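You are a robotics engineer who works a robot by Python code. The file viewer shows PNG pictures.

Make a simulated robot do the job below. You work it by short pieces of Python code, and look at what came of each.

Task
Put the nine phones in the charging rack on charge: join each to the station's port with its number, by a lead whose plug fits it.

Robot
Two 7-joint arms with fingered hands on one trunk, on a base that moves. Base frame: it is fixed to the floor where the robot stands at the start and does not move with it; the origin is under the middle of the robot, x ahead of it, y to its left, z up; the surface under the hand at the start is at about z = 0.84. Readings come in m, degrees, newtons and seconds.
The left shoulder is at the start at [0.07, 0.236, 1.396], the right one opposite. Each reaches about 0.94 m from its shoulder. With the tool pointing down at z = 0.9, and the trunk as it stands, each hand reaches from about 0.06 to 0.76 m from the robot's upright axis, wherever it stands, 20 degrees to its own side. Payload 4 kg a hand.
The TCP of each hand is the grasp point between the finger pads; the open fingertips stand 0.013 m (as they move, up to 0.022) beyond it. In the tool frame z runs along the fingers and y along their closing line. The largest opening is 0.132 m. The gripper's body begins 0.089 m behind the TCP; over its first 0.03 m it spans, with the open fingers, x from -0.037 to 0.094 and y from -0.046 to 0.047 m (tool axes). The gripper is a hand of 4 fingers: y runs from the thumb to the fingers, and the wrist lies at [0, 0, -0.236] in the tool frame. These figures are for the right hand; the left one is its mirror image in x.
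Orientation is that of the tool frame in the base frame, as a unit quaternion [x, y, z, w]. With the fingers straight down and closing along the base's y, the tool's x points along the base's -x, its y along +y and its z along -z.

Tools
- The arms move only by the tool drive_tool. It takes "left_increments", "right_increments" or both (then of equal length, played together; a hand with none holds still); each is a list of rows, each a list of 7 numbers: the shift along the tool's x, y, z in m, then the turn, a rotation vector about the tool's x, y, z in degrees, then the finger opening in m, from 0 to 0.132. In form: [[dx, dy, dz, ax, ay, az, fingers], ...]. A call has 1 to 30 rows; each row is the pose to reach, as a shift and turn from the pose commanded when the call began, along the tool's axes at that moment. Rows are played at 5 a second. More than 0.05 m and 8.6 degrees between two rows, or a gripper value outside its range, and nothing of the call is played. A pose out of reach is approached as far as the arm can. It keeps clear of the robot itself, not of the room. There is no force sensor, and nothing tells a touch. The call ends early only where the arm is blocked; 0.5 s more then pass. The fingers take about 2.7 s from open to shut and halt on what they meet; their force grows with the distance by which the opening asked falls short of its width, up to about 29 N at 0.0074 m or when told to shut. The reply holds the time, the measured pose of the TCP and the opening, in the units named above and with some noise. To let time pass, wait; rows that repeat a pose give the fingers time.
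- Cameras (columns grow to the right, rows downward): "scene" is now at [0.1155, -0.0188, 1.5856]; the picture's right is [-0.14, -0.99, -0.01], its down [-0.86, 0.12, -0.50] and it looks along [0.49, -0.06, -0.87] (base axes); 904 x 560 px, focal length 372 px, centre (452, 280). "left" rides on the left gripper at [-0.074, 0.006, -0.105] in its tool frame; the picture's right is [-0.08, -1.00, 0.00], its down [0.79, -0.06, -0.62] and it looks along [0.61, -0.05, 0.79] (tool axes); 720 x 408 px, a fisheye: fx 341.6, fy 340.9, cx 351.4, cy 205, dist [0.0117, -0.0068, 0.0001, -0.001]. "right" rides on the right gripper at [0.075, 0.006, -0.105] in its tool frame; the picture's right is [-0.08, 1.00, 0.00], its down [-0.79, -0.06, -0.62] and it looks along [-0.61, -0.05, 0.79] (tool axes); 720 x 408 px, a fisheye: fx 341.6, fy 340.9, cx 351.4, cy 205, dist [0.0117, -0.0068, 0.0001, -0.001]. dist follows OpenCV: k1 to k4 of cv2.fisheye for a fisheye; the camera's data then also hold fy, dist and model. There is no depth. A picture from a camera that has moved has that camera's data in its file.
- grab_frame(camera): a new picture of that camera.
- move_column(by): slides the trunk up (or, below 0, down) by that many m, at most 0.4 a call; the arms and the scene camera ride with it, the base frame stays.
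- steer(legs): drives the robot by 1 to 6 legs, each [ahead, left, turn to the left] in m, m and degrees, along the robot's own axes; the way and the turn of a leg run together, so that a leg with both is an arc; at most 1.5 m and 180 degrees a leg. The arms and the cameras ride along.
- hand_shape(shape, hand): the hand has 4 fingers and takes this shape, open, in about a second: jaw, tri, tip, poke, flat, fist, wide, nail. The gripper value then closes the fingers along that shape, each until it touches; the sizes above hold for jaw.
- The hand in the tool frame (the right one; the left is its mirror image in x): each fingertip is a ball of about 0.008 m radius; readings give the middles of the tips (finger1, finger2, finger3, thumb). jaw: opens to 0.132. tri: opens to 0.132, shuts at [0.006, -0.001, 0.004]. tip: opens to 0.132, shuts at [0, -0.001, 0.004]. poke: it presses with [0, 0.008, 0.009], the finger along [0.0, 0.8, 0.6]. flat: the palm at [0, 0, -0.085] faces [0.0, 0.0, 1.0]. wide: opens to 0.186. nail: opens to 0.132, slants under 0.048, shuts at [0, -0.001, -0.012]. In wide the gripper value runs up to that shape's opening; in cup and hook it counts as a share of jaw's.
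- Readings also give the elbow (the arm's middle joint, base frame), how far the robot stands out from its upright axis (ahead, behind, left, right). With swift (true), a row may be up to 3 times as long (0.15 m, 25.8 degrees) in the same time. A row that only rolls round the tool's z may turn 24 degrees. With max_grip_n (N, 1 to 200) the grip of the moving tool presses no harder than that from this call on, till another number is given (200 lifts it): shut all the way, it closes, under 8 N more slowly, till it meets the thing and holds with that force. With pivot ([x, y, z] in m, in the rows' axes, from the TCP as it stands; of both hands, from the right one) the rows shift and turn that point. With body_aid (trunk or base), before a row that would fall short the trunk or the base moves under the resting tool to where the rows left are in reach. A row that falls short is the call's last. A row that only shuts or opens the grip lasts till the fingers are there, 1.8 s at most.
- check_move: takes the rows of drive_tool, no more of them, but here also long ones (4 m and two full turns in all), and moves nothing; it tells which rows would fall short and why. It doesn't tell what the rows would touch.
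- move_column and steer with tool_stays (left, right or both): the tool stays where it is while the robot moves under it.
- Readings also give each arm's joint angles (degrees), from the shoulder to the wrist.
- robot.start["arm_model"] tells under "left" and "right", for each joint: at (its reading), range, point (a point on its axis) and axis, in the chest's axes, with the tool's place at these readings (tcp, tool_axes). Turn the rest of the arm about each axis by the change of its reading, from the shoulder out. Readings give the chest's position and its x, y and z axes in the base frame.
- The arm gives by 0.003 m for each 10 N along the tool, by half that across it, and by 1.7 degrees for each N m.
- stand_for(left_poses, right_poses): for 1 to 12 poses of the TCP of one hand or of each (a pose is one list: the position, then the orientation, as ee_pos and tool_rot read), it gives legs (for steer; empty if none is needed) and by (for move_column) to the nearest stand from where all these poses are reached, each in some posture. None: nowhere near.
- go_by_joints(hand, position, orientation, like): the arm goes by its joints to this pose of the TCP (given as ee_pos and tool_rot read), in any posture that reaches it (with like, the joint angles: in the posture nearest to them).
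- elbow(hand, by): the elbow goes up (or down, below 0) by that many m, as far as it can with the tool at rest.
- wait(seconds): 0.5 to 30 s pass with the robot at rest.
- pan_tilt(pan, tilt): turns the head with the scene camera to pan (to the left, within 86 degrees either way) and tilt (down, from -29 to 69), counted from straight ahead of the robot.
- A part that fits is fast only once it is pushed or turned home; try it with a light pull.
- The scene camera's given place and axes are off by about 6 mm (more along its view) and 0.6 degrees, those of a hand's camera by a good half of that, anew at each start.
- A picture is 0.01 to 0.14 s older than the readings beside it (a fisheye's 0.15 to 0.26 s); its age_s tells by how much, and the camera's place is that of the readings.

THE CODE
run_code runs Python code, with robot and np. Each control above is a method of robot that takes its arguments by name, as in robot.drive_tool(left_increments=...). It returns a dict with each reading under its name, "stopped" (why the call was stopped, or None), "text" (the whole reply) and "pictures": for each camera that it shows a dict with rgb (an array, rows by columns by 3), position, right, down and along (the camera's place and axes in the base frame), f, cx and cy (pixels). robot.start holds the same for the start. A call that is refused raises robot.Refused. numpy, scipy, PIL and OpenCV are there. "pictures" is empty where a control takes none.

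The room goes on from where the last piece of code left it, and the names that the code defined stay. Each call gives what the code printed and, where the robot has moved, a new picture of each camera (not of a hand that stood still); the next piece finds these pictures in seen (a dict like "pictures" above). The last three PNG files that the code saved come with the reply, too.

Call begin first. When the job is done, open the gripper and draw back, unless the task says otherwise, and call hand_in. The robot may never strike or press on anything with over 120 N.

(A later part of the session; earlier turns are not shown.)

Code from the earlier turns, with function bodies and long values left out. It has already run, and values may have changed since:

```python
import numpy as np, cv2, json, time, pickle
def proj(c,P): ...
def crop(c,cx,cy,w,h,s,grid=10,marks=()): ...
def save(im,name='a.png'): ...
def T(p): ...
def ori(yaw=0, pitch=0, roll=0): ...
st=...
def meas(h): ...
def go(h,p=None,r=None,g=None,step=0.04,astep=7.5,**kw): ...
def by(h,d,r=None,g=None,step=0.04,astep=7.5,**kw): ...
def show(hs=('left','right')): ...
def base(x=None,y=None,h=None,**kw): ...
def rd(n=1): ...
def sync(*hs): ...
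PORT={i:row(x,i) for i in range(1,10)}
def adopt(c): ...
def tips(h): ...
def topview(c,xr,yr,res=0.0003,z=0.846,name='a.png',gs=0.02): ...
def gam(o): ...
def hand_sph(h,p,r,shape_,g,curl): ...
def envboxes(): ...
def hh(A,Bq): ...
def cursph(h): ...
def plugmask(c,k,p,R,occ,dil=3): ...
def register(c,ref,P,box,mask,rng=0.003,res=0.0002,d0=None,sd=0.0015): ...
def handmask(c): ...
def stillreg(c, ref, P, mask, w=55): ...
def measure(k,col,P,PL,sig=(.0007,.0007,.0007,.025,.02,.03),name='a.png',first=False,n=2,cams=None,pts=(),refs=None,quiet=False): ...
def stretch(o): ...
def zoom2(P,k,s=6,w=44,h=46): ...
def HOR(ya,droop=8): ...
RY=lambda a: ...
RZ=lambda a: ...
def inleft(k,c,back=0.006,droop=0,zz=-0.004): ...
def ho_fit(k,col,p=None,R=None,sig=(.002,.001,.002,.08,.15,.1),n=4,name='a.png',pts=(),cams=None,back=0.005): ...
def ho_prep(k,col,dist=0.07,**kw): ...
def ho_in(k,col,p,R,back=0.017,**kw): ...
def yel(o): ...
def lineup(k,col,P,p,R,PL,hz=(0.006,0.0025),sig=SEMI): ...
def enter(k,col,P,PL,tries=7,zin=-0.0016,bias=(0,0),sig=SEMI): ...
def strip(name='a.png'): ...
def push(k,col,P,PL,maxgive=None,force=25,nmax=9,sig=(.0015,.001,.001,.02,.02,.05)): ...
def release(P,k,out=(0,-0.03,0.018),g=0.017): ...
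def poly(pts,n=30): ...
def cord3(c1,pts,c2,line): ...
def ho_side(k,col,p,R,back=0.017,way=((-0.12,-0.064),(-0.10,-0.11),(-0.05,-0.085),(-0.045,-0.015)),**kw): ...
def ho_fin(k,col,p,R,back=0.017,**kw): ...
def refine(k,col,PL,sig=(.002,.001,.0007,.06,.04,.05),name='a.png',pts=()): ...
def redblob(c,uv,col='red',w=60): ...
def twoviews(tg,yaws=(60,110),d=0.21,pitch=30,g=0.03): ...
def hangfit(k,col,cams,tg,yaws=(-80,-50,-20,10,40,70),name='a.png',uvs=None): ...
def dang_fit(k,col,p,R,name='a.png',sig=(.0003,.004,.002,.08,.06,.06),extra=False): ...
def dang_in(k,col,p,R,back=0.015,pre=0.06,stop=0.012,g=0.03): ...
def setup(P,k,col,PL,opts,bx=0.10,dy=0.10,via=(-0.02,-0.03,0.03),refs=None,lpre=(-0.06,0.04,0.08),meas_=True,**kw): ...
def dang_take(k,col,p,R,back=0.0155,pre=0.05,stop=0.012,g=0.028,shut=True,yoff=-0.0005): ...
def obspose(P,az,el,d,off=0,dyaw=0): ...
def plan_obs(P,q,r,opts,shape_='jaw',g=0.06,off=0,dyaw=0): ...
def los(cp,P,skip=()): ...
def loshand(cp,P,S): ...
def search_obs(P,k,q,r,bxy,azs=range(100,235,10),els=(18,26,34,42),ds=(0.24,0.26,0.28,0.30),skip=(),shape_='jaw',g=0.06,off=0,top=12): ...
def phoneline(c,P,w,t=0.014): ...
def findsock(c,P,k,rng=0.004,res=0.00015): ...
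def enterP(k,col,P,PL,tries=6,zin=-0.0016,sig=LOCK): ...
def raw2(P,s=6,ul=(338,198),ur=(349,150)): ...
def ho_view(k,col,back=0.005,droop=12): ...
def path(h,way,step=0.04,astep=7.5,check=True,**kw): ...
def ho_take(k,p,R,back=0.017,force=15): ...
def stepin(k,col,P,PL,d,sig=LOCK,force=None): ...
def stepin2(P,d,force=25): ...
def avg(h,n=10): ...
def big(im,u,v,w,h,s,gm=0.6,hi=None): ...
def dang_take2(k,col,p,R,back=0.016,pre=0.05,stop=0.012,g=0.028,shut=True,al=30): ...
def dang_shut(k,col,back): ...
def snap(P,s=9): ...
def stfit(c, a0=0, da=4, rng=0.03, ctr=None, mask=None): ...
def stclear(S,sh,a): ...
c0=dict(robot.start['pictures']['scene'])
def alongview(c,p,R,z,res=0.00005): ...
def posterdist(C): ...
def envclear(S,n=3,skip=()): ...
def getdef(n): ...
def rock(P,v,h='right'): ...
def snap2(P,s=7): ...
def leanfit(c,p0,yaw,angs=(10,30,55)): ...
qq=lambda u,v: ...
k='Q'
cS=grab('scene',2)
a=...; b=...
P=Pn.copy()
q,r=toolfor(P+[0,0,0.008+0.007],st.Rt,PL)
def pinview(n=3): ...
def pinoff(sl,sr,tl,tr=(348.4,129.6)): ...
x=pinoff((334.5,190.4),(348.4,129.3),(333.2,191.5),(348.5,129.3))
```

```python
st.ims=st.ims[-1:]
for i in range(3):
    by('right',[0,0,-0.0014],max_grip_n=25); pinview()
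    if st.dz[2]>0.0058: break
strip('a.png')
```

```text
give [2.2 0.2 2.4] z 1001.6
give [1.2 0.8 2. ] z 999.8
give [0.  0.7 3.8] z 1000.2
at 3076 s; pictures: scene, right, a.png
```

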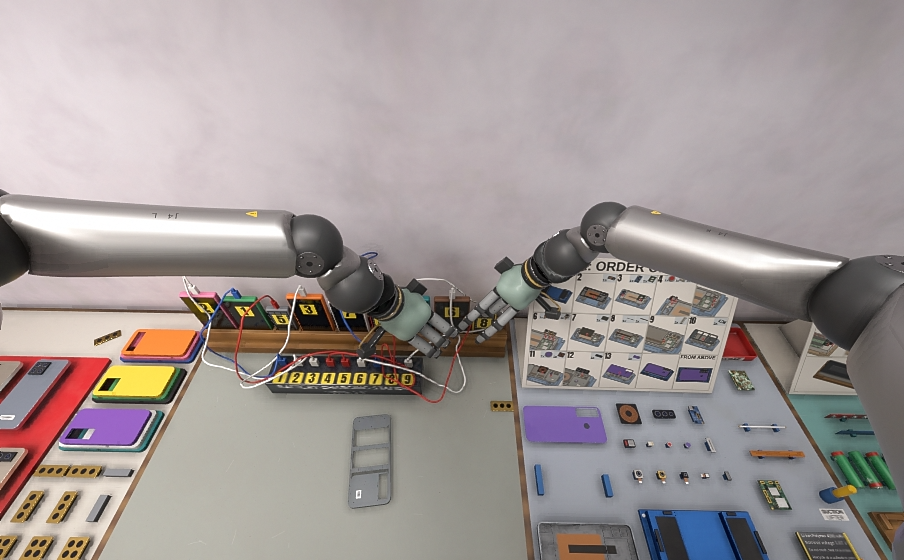

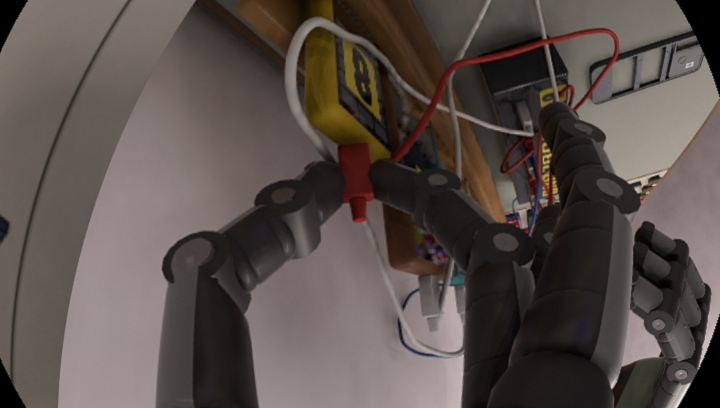

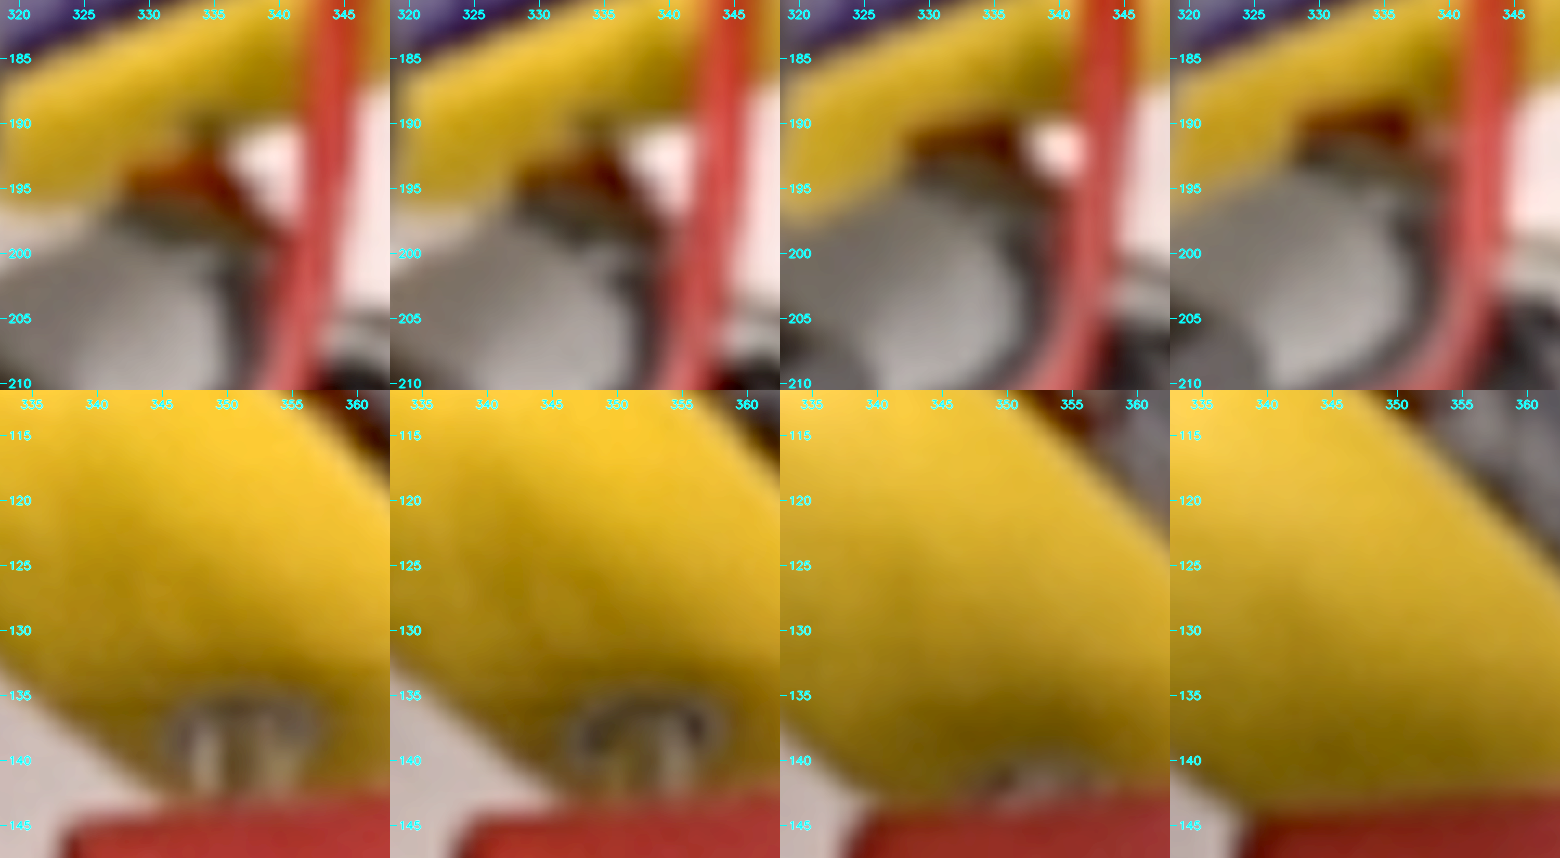

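```python
st.ims=st.ims[-1:]
for i in range(3):
    by('right',[0,0,-0.0012],max_grip_n=25); pinview()
    if st.dz[2]>0.0055: break
strip('a.png')
```

```text
give [2.6 0.4 4.3] z 999.5
give [2.7 0.5 5.2] z 999.2
give [2.9 0.5 6.2] z 999.0
at 3078 s; pictures: scene, a.png
```

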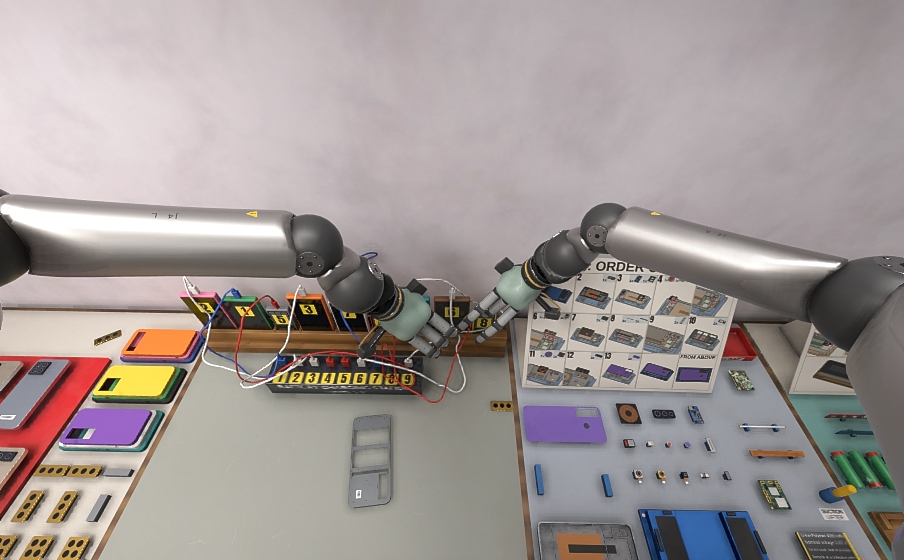

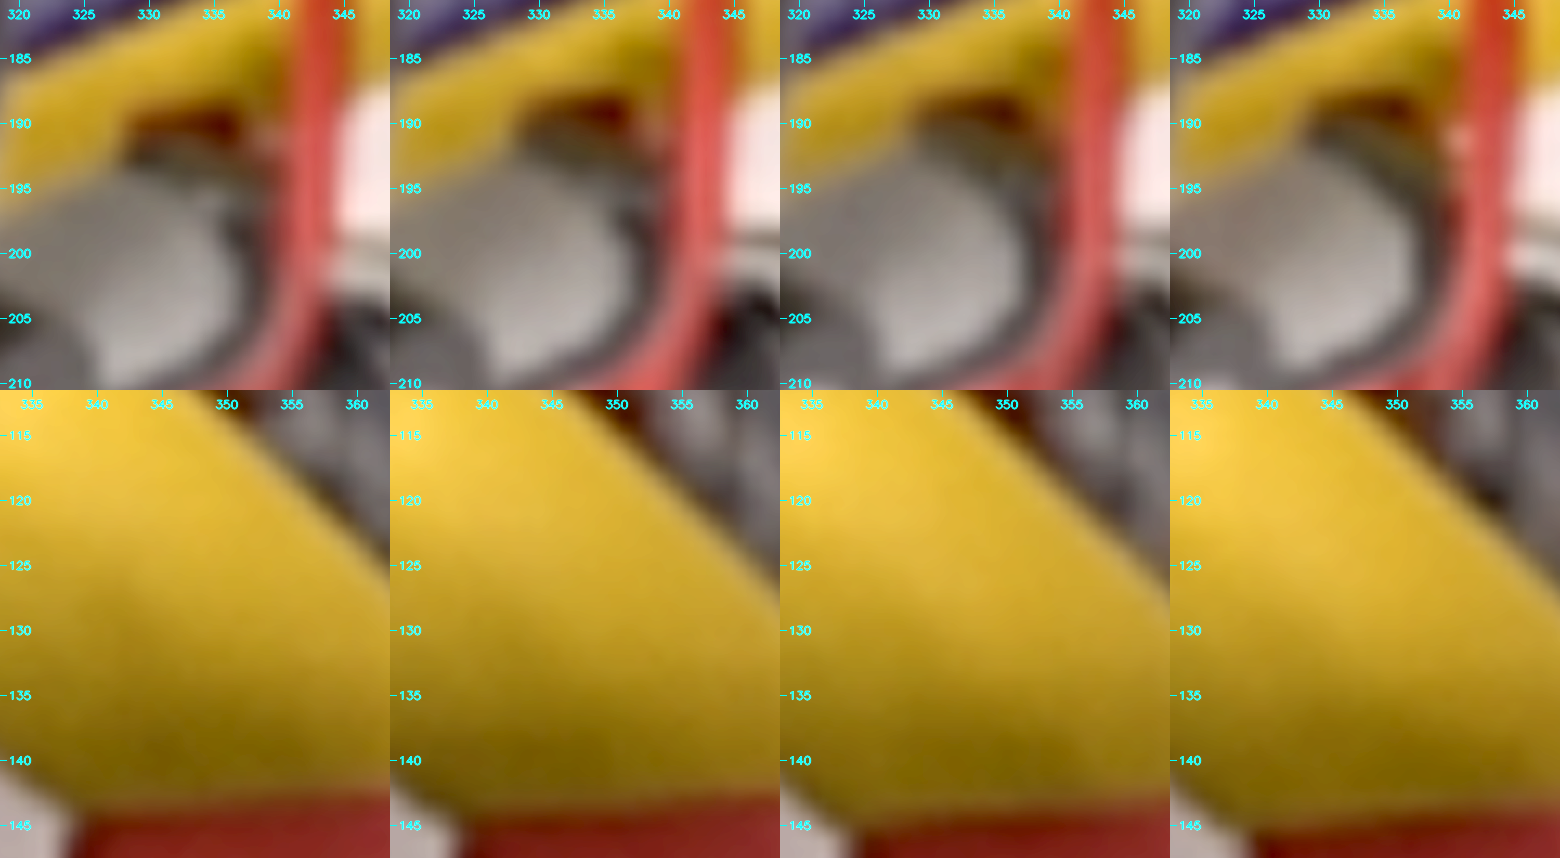

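```python
q0=T(meas('right')[0]); out=np.array([-0.003,-0.005,0.030])
print([envclear(hand_sph('right',q0+out*t,r,'tip',0.022,None),2,skip=('ph8',)) for t in (0,0.5,1)])
release(P,k,out=out,g=0.022); st.ph.add(8)
```

```text
[[(13, 'ph6'), (17, 'poster')], [(16, 'ph6'), (19, 'poster')], [(17, 'poster'), (19, 'ph6')]]
at 3082 s; pictures: scene, right, b.png
```

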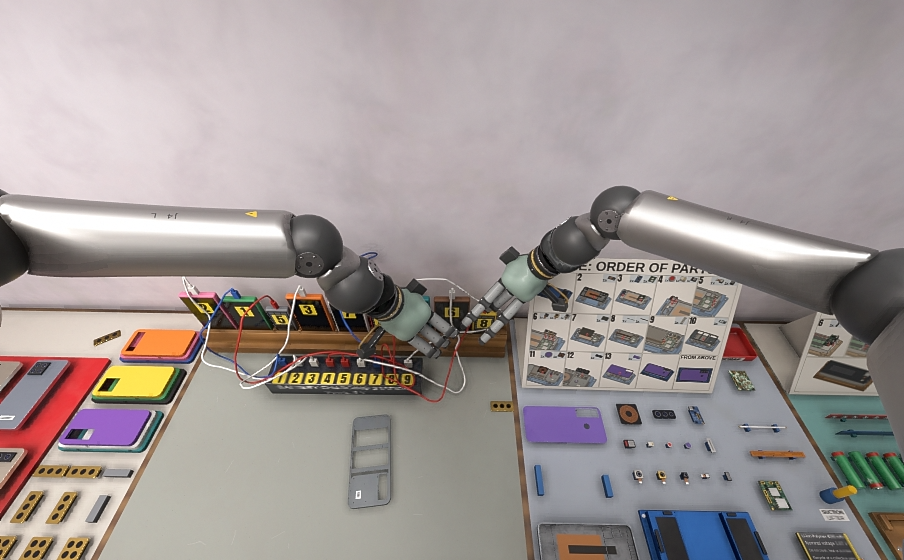

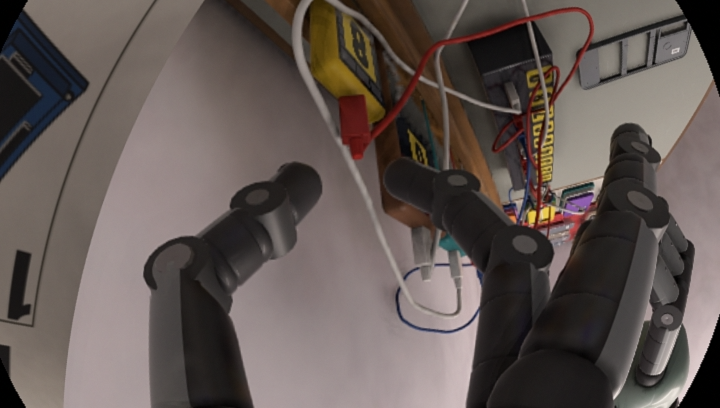

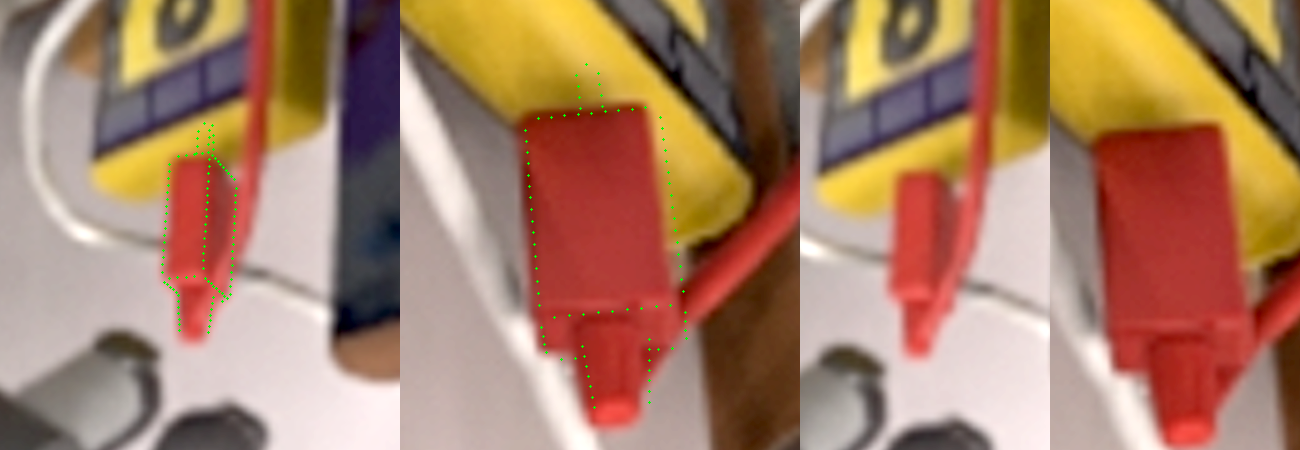

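```python
by('left',[-0.04,0.04,0.04],step=0.015)
q0=T(meas('right')[0]); way=[q0+[-0.005,0,0.03],q0+[-0.04,0.0,0.06]]
print([envclear(hand_sph('right',w,r,'tip',0.022,None),2) for w in way])
path('right',[(w,None,None) for w in way],step=0.012)
by('left',[-0.04,0.06,0.04],step=0.02)
```

```text
[[(19, 'poster'), (23, 'plug_ph8')], [(45, 'poster'), (54, 'plug_ph8')]]
at 3087 s; pictures: scene, right, left
```

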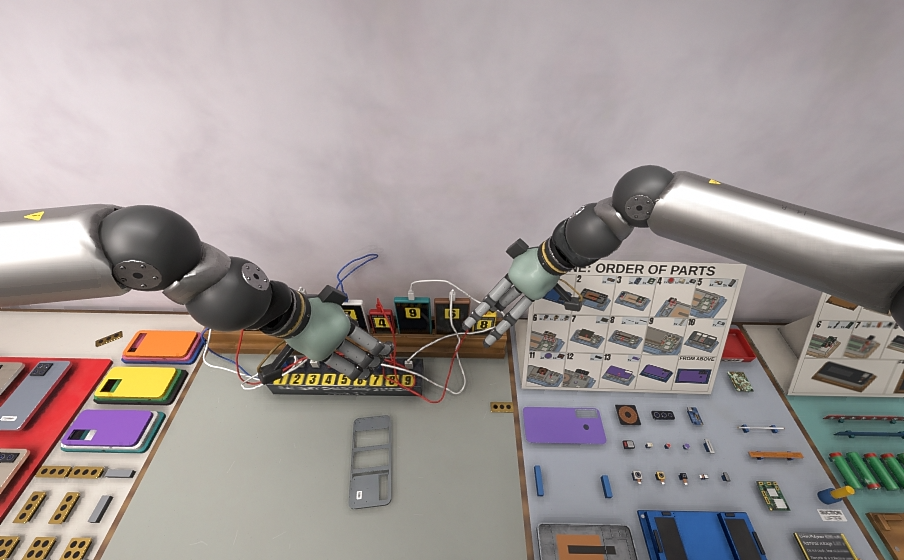

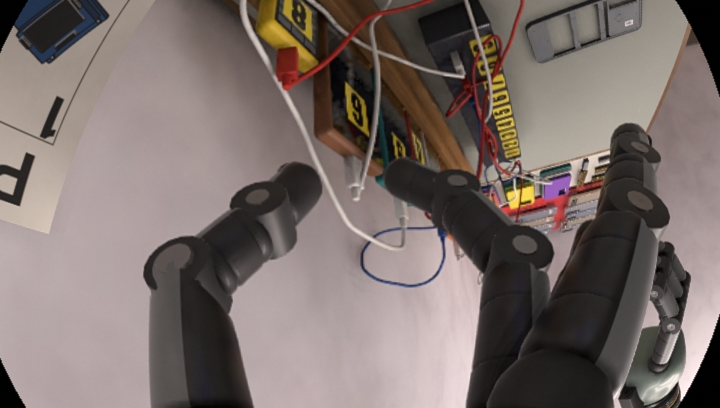

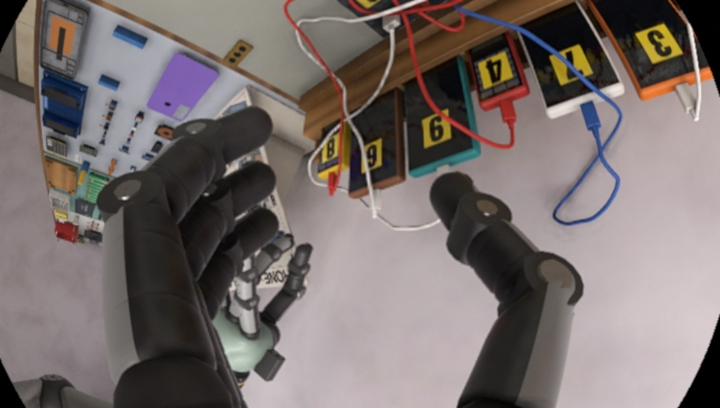

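```python
go('right',(0.56,-0.46,1.16),ori(75,30)); sync('left'); go('left',(0.55,0.05,1.20),ori(90,-10))
print(base(-0.02,-0.20,0)); sync('left'); sync('right')
go('right',(0.38,-0.55,1.2),ori(85,20)); go('left',(0.36,0.22,1.2),ori(90,-10))
cS=look('scene',3)
a=topview(c0,(0.33,0.80),(-0.48,0.22),res=0.001,z=0.848,name=None,gs=0.05); b=topview(cS,(0.33,0.80),(-0.48,0.22),res=0.001,z=0.848,name=None,gs=0.05)
save(np.vstack([a,b]),'a.png'); print(stfit(cS,1,4,0.016,(0.66,-0.11)))
```

```text
[-0.019  -0.1999 -0.4   ]
Traceback (most recent call last):
  File "code497", line 3, in <module>
    go('right',(0.38,-0.55,1.2),ori(85,20)); go('left',(0.36,0.22,1.2),ori(90,-10))
                                             ~~^^^^^^^^^^^^^^^^^^^^^^^^^^^^^^^^^^^^
RuntimeError: left hand would fall short: row 1 (row 1: joint 3, 5 at its end (1 is at the shoulder); short by 0.03 m and 2.0 degrees; another posture of the arm reaches the last pose; with body_aid the robot looks for a place from which the rows are in reach)
left fingertips at the last pose, as now bent (base frame): [[0.373, 0.127, 1.177], [0.366, 0.105, 1.181], [0.36, 0.083, 1.185], [0.441, 0.082, 1.179]]
at 3095 s; pictures: scene, right, left
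```

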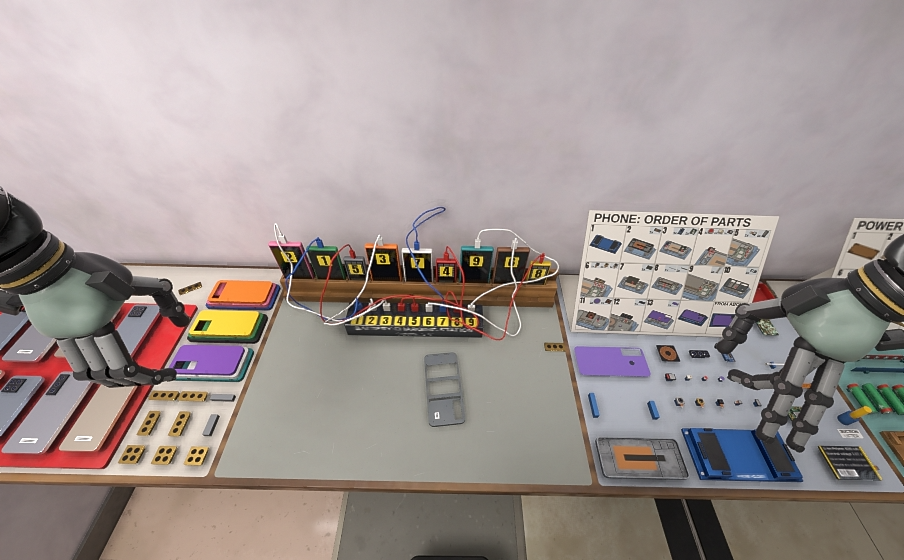

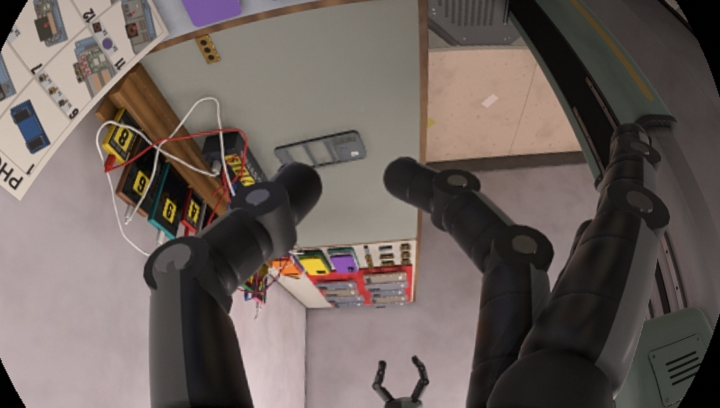

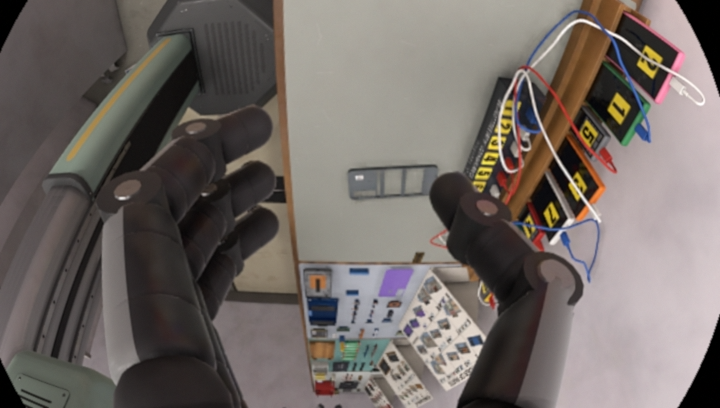

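```python
cS=look('scene',3)
a=topview(c0,(0.33,0.80),(-0.48,0.22),res=0.001,z=0.848,name=None,gs=0.05); b=topview(cS,(0.33,0.80),(-0.48,0.22),res=0.001,z=0.848,name=None,gs=0.05)
save(np.vstack([a,b]),'a.png'); print(stfit(cS,1,4,0.016,(0.66,-0.11))); print(c0.get('name'),c0['rgb'].shape)
```

```text
(0.6528449654579163, array([0.0039, 0.0056]), np.float64(1.0))
scene (560, 904, 3)
at 3095 s; pictures: scene, right, left, a.png
```

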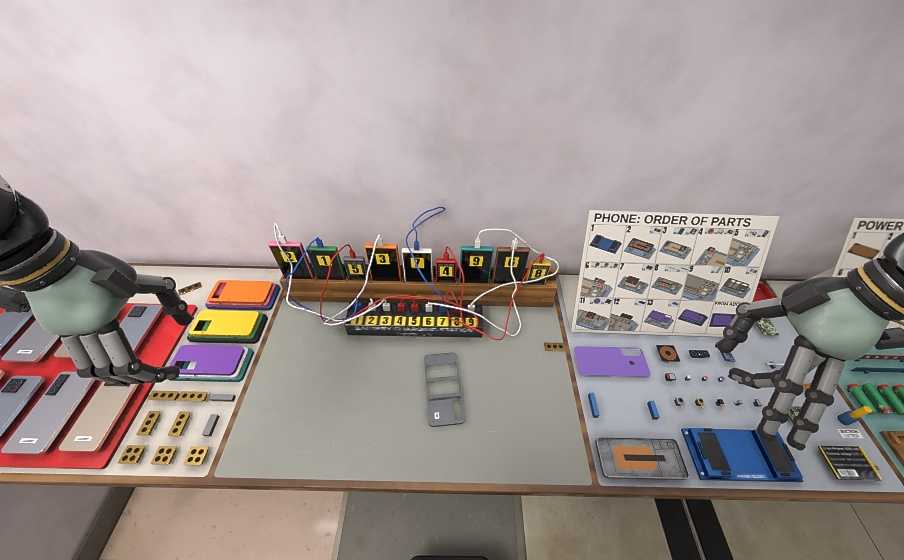

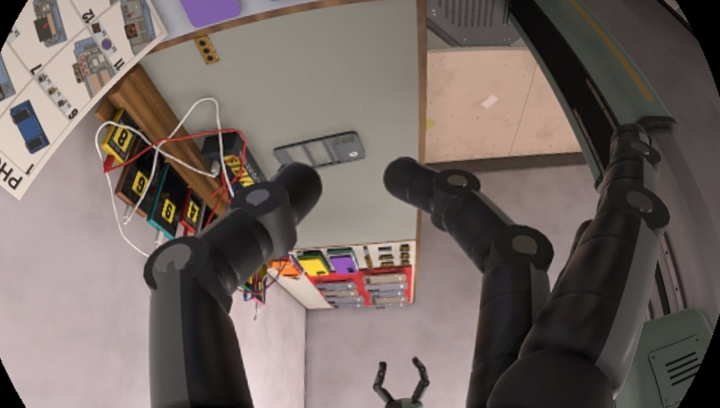

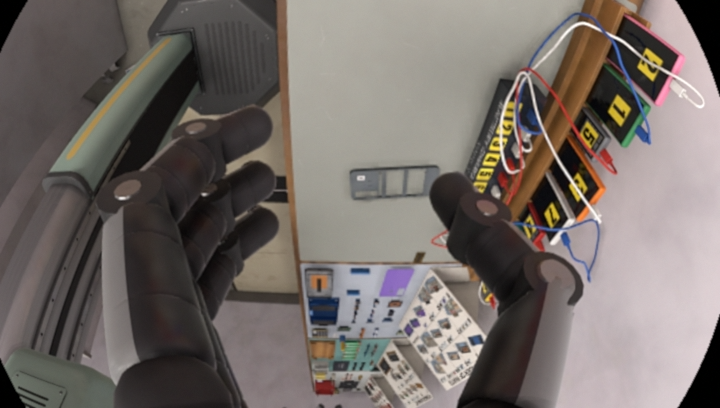

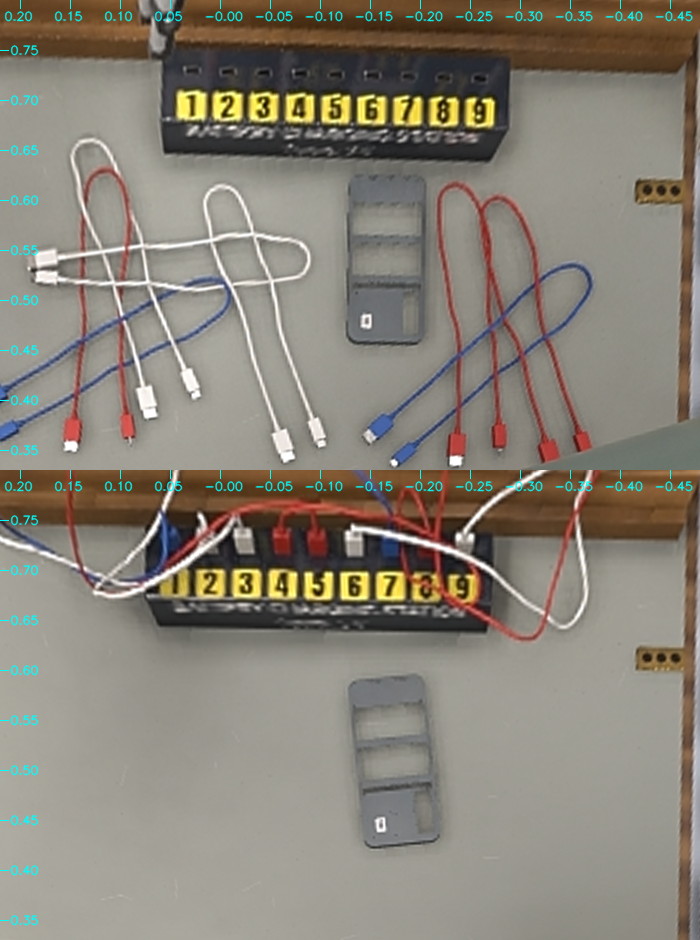

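```python
print(base(-0.10,-0.30,0)); sync('left'); go('left',g=0.04)
r=ori(90,0,-25); tp=np.array(st.r['left_fingertips']); print(tips('left'))
ball=np.array([0.405,-0.181,0.885]); q=ball-T(r.apply(tp[1])); print(q,[np.round(q+T(r.apply(t)),3) for t in tp])
path('left',[((0.42,-0.12,1.05),r,None),(q,r,None)],step=0.03)
c=look('left',2); topview(c,(0.38,0.50),(-0.25,-0.11),res=0.0002,z=0.849,gs=0.01); show()
```

```text
[-0.1023 -0.2996 -0.4   ]
(0.0402, [[-22, 28, 5], [-1, 28, 6], [23, 28, 6], [0, -29, 4]])
[ 0.4279 -0.1816  0.9019] [array([ 0.405, -0.16 ,  0.885]), array([ 0.405, -0.181,  0.885]), array([ 0.405, -0.204,  0.885]), array([ 0.456, -0.181,  0.91 ])]
left T [ 0.4334 -0.1775  0.8962] err mm [ 5.5  4.1 -5.7] deg [-0.   0.6 -0.2] gap 0.0402 J [82.3, 23.9, -124.0, 100.4, -46.8, -36.9, -18.8] elb [0.29 0.05 1.36]
right T [ 0.2999 -0.6627  1.1912] err mm [ 9.7  6.4 -2.1] deg [-0.4  0.4  0.3] gap 0.0224 J [123.4, 85.2, -112.0, 118.3, -85.5, 24.3, -49.6] elb [ 0.02 -0.88  1.44]
at 3104 s; pictures: scene, right, left, a.png
```

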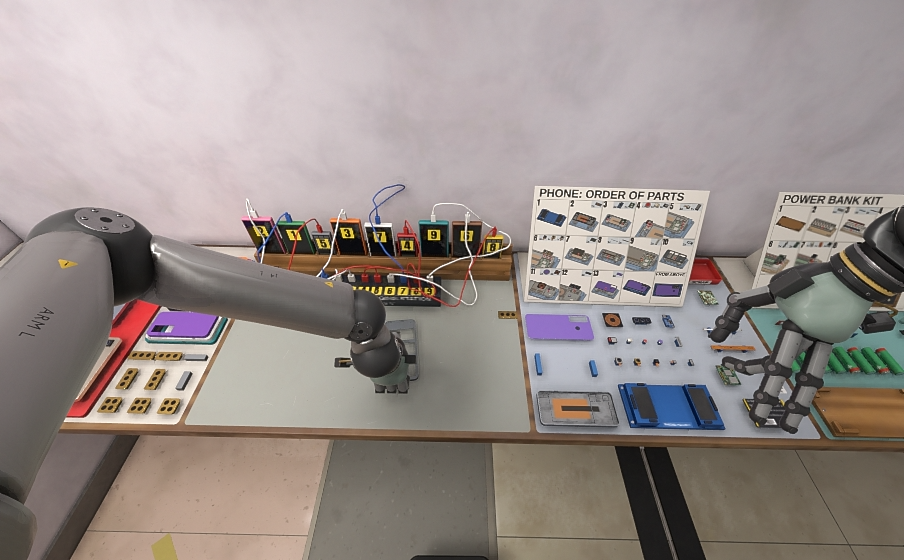

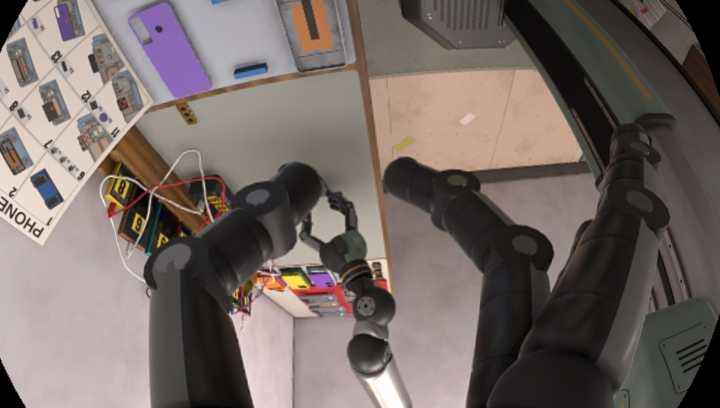

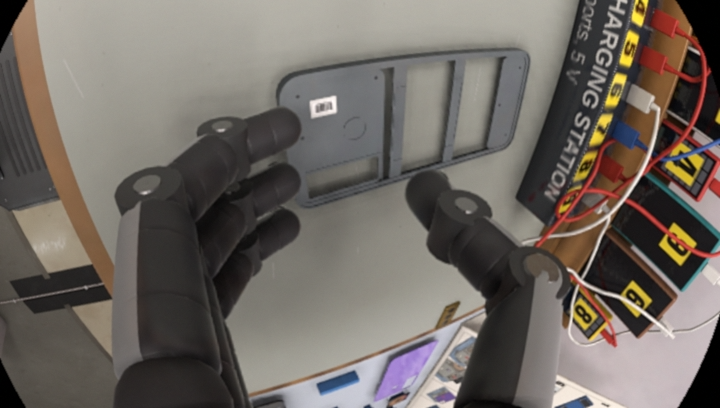

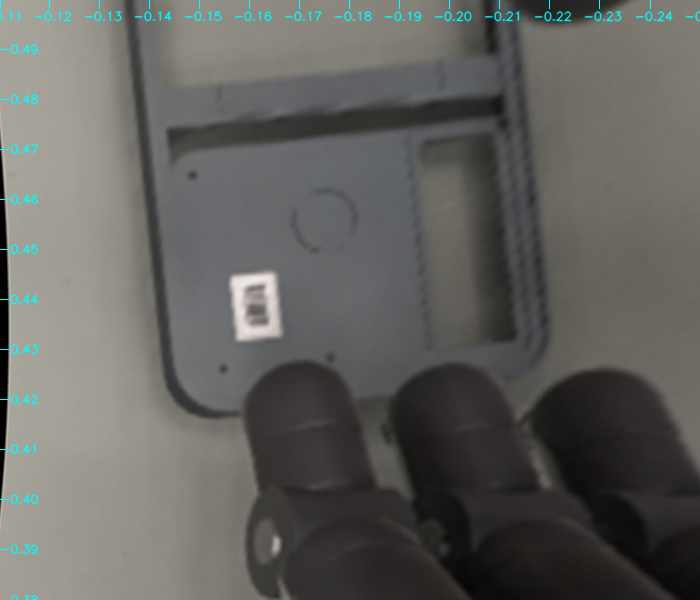

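```python
sync('left'); ball=np.array([0.401,-0.181,0.862]); go('left',ball-T(r.apply(tp[1])),r,step=0.01); c=look('left'); adopt(c)
ball[2]=0.8515; go('left',ball-T(r.apply(tp[1])),r,step=0.005); rd(); p_,r_=meas('left'); print([np.round(T(p_+r_.apply(t)),4) for t in st.r['left_fingertips']])
by('left',[0.010,0,0],step=0.004); by('left',[0.016,0.006,0],step=0.004)
c=look('left',2); topview(c,(0.40,0.66),(-0.26,-0.08),res=0.0004,z=0.849,gs=0.02); show()
```

```text
[array([ 0.4009, -0.1594,  0.8534]), array([ 0.4008, -0.1807,  0.8528]), array([ 0.4011, -0.204 ,  0.8526]), array([ 0.4521, -0.1812,  0.8784])]
left T [ 0.452  -0.1762  0.8694] err mm [ 2.  -0.6  1. ] deg [ 0.3  0.3 -0.2] gap 0.0402 J [79.3, 22.5, -124.9, 93.7, -42.1, -35.6, -23.8] elb [0.29 0.04 1.34]
right T [ 0.2999 -0.6627  1.1912] err mm [ 9.7  6.4 -2.1] deg [-0.3  0.4  0.1] gap 0.0224 J [123.4, 85.3, -112.0, 118.3, -85.5, 24.3, -49.6] elb [ 0.02 -0.88  1.44]
at 3110 s; pictures: scene, left, a.png
```

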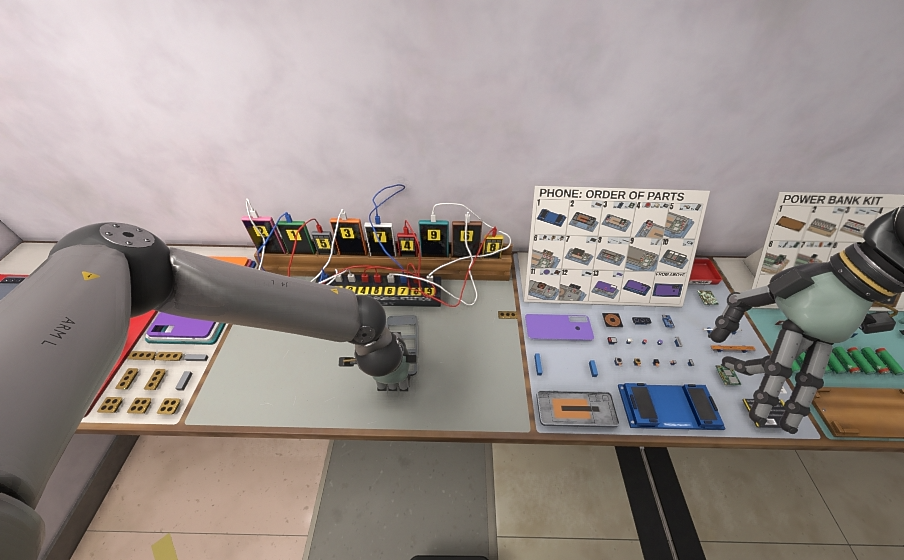

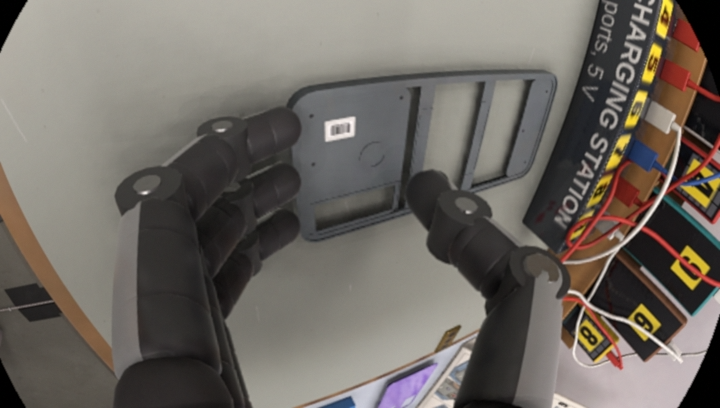

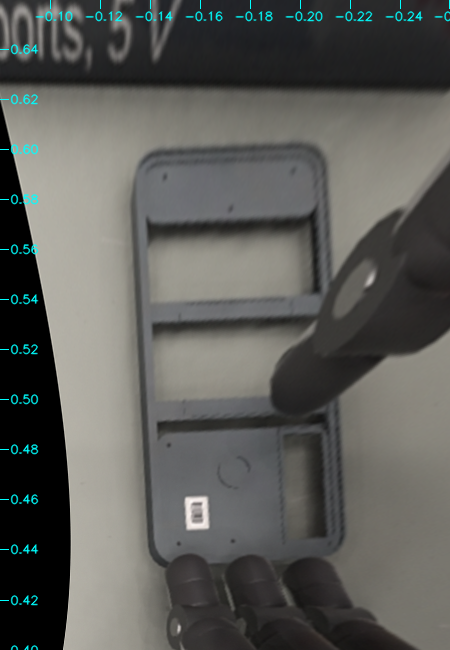

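```python
by('left',[0.017,0.007,0],step=0.004); by('left',[-0.006,0,0.002],step=0.004); by('left',[0,0,0.06],step=0.015)
c=look('left',2); topview(c,(0.40,0.68),(-0.26,-0.08),res=0.0004,z=0.849,gs=0.02)
```

```text
at 3114 s; pictures: scene, left, a.png
```

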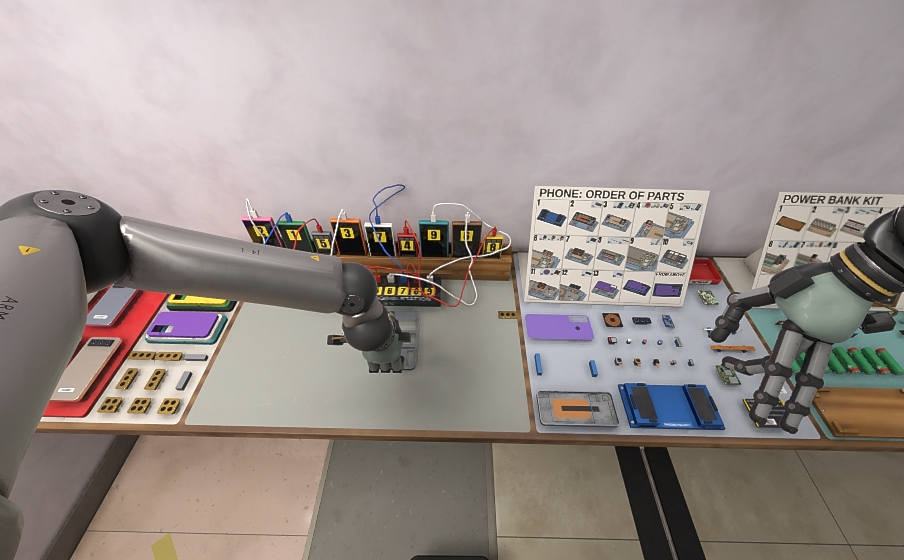

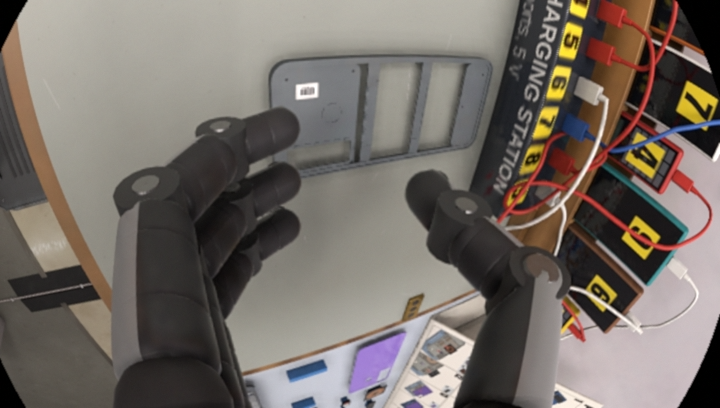

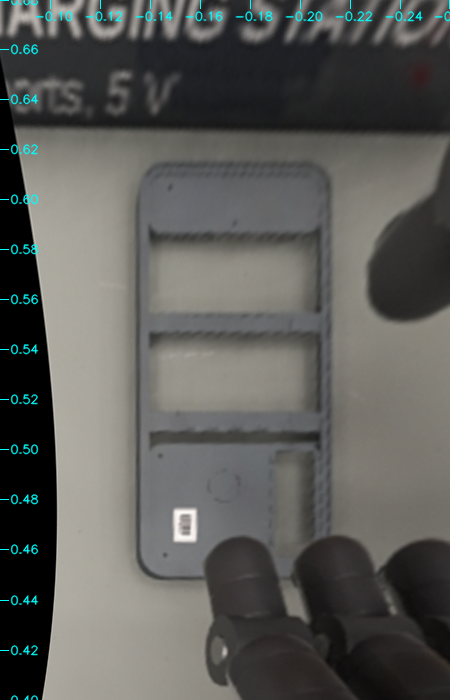

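```python
go('left',(0.46,-0.14,1.02),ori(110,-20),0.07)
def peek(Pt,az,el,d,off=0,n=3):
    pl,rl=obspose(np.asarray(Pt,float),az,el,d,off); SL=hand_sph('left',pl,rl,'jaw',0.07,1)
    print('tcp',np.round(pl,3),envclear(SL,2),'maxX',round((SL[0][:,0]+SL[1]).max(),3),'minz',round((SL[0][:,2]-SL[1]).min(),3))
    sync('left'); go('left',pl,rl,step=0.025); return look('left',n)
print(PORT)
c=peek(PORT[7]+[0,0,0.005],165,20,0.25)
u=proj(c,PORT[7]+[0,0,0.005]); save(gam(crop(c,u[0],u[1],220,100,6,0)),'a.png')
```

```text
{1: array([0.6902, 0.0264, 0.888 ]), 2: array([ 0.6895, -0.0077,  0.888 ]), 3: array([ 0.6887, -0.0417,  0.888 ]), 4: array([ 0.688 , -0.0758,  0.888 ]), 5: array([ 0.6873, -0.1099,  0.888 ]), 6: array([ 0.6866, -0.144 ,  0.888 ]), 7: array([ 0.6859, -0.1781,  0.888 ]), 8: array([ 0.6852, -0.2122,  0.888 ]), 9: array([ 0.6802, -0.243 ,  0.888 ])}
tcp [ 0.575 -0.142  0.929] [(52, 'station'), (61, 'table')] maxX 0.6 minz 0.903
at 3118 s; pictures: scene, left, a.png
```

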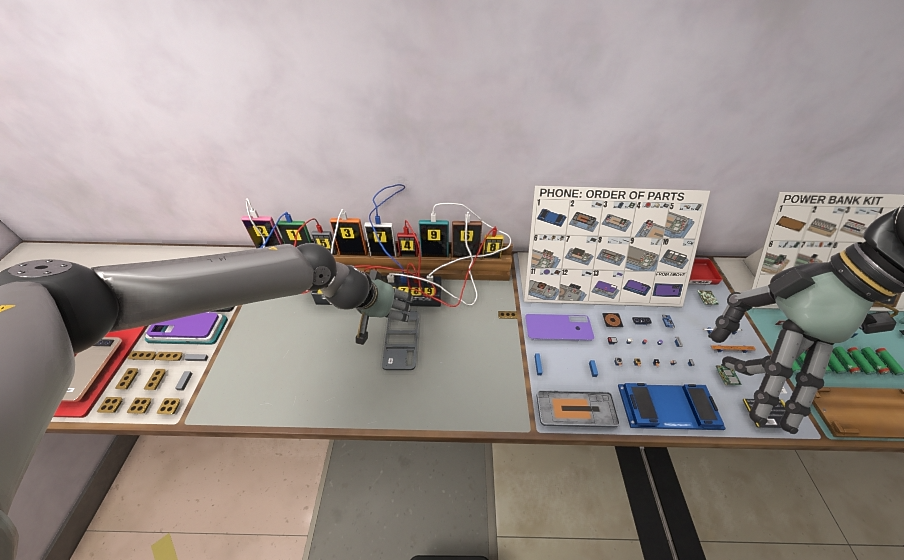

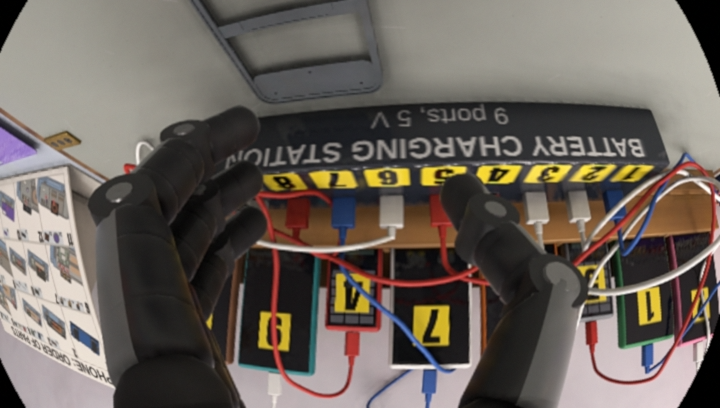

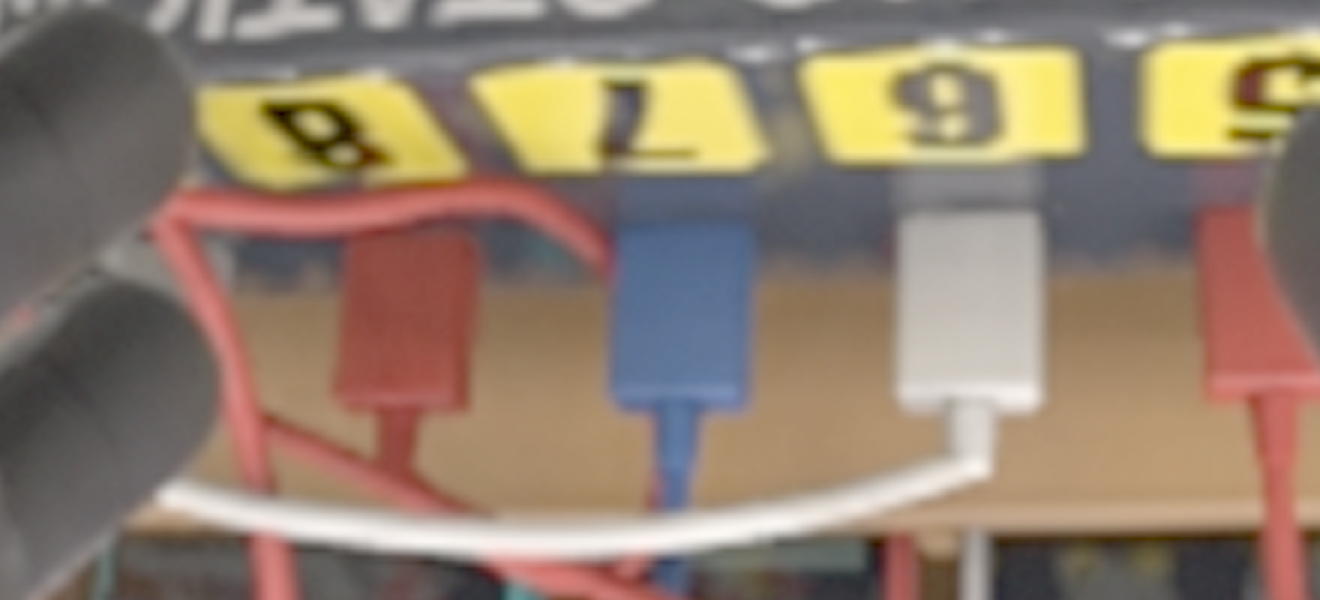

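```python
def rot180(im): return np.ascontiguousarray(im[::-1,::-1])
go('left',g=0.10)
ims=[]
for Pt,az in ((PORT[4],165),((PORT[1]+PORT[2])/2,170)):
    c=peek(Pt+[0,0.003,0.005],az,20,0.255); u=proj(c,Pt+[0,0.003,0.005]); ims.append(rot180(gam(crop(c,u[0],u[1],220,75,6,0))))
by('left',[-0.04,0,0.02])
c=peek(PORT[9]+[0,0.01,0.005],160,25,0.285); u=proj(c,PORT[9]+[0,0.01,0.005]); ims.append(rot180(gam(crop(c,u[0],u[1],220,75,6,0))))
save(np.vstack(ims),'a.png')
```

```text
tcp [ 0.572 -0.036  0.93 ] [(55, 'station'), (63, 'table')] maxX 0.597 minz 0.905
tcp [0.571 0.039 0.93 ] [(63, 'table'), (64, 'station')] maxX 0.595 minz 0.905
tcp [ 0.546 -0.178  0.953] [(87, 'station'), (88, 'table')] maxX 0.574 minz 0.93
at 3126 s; pictures: scene, left, a.png
```

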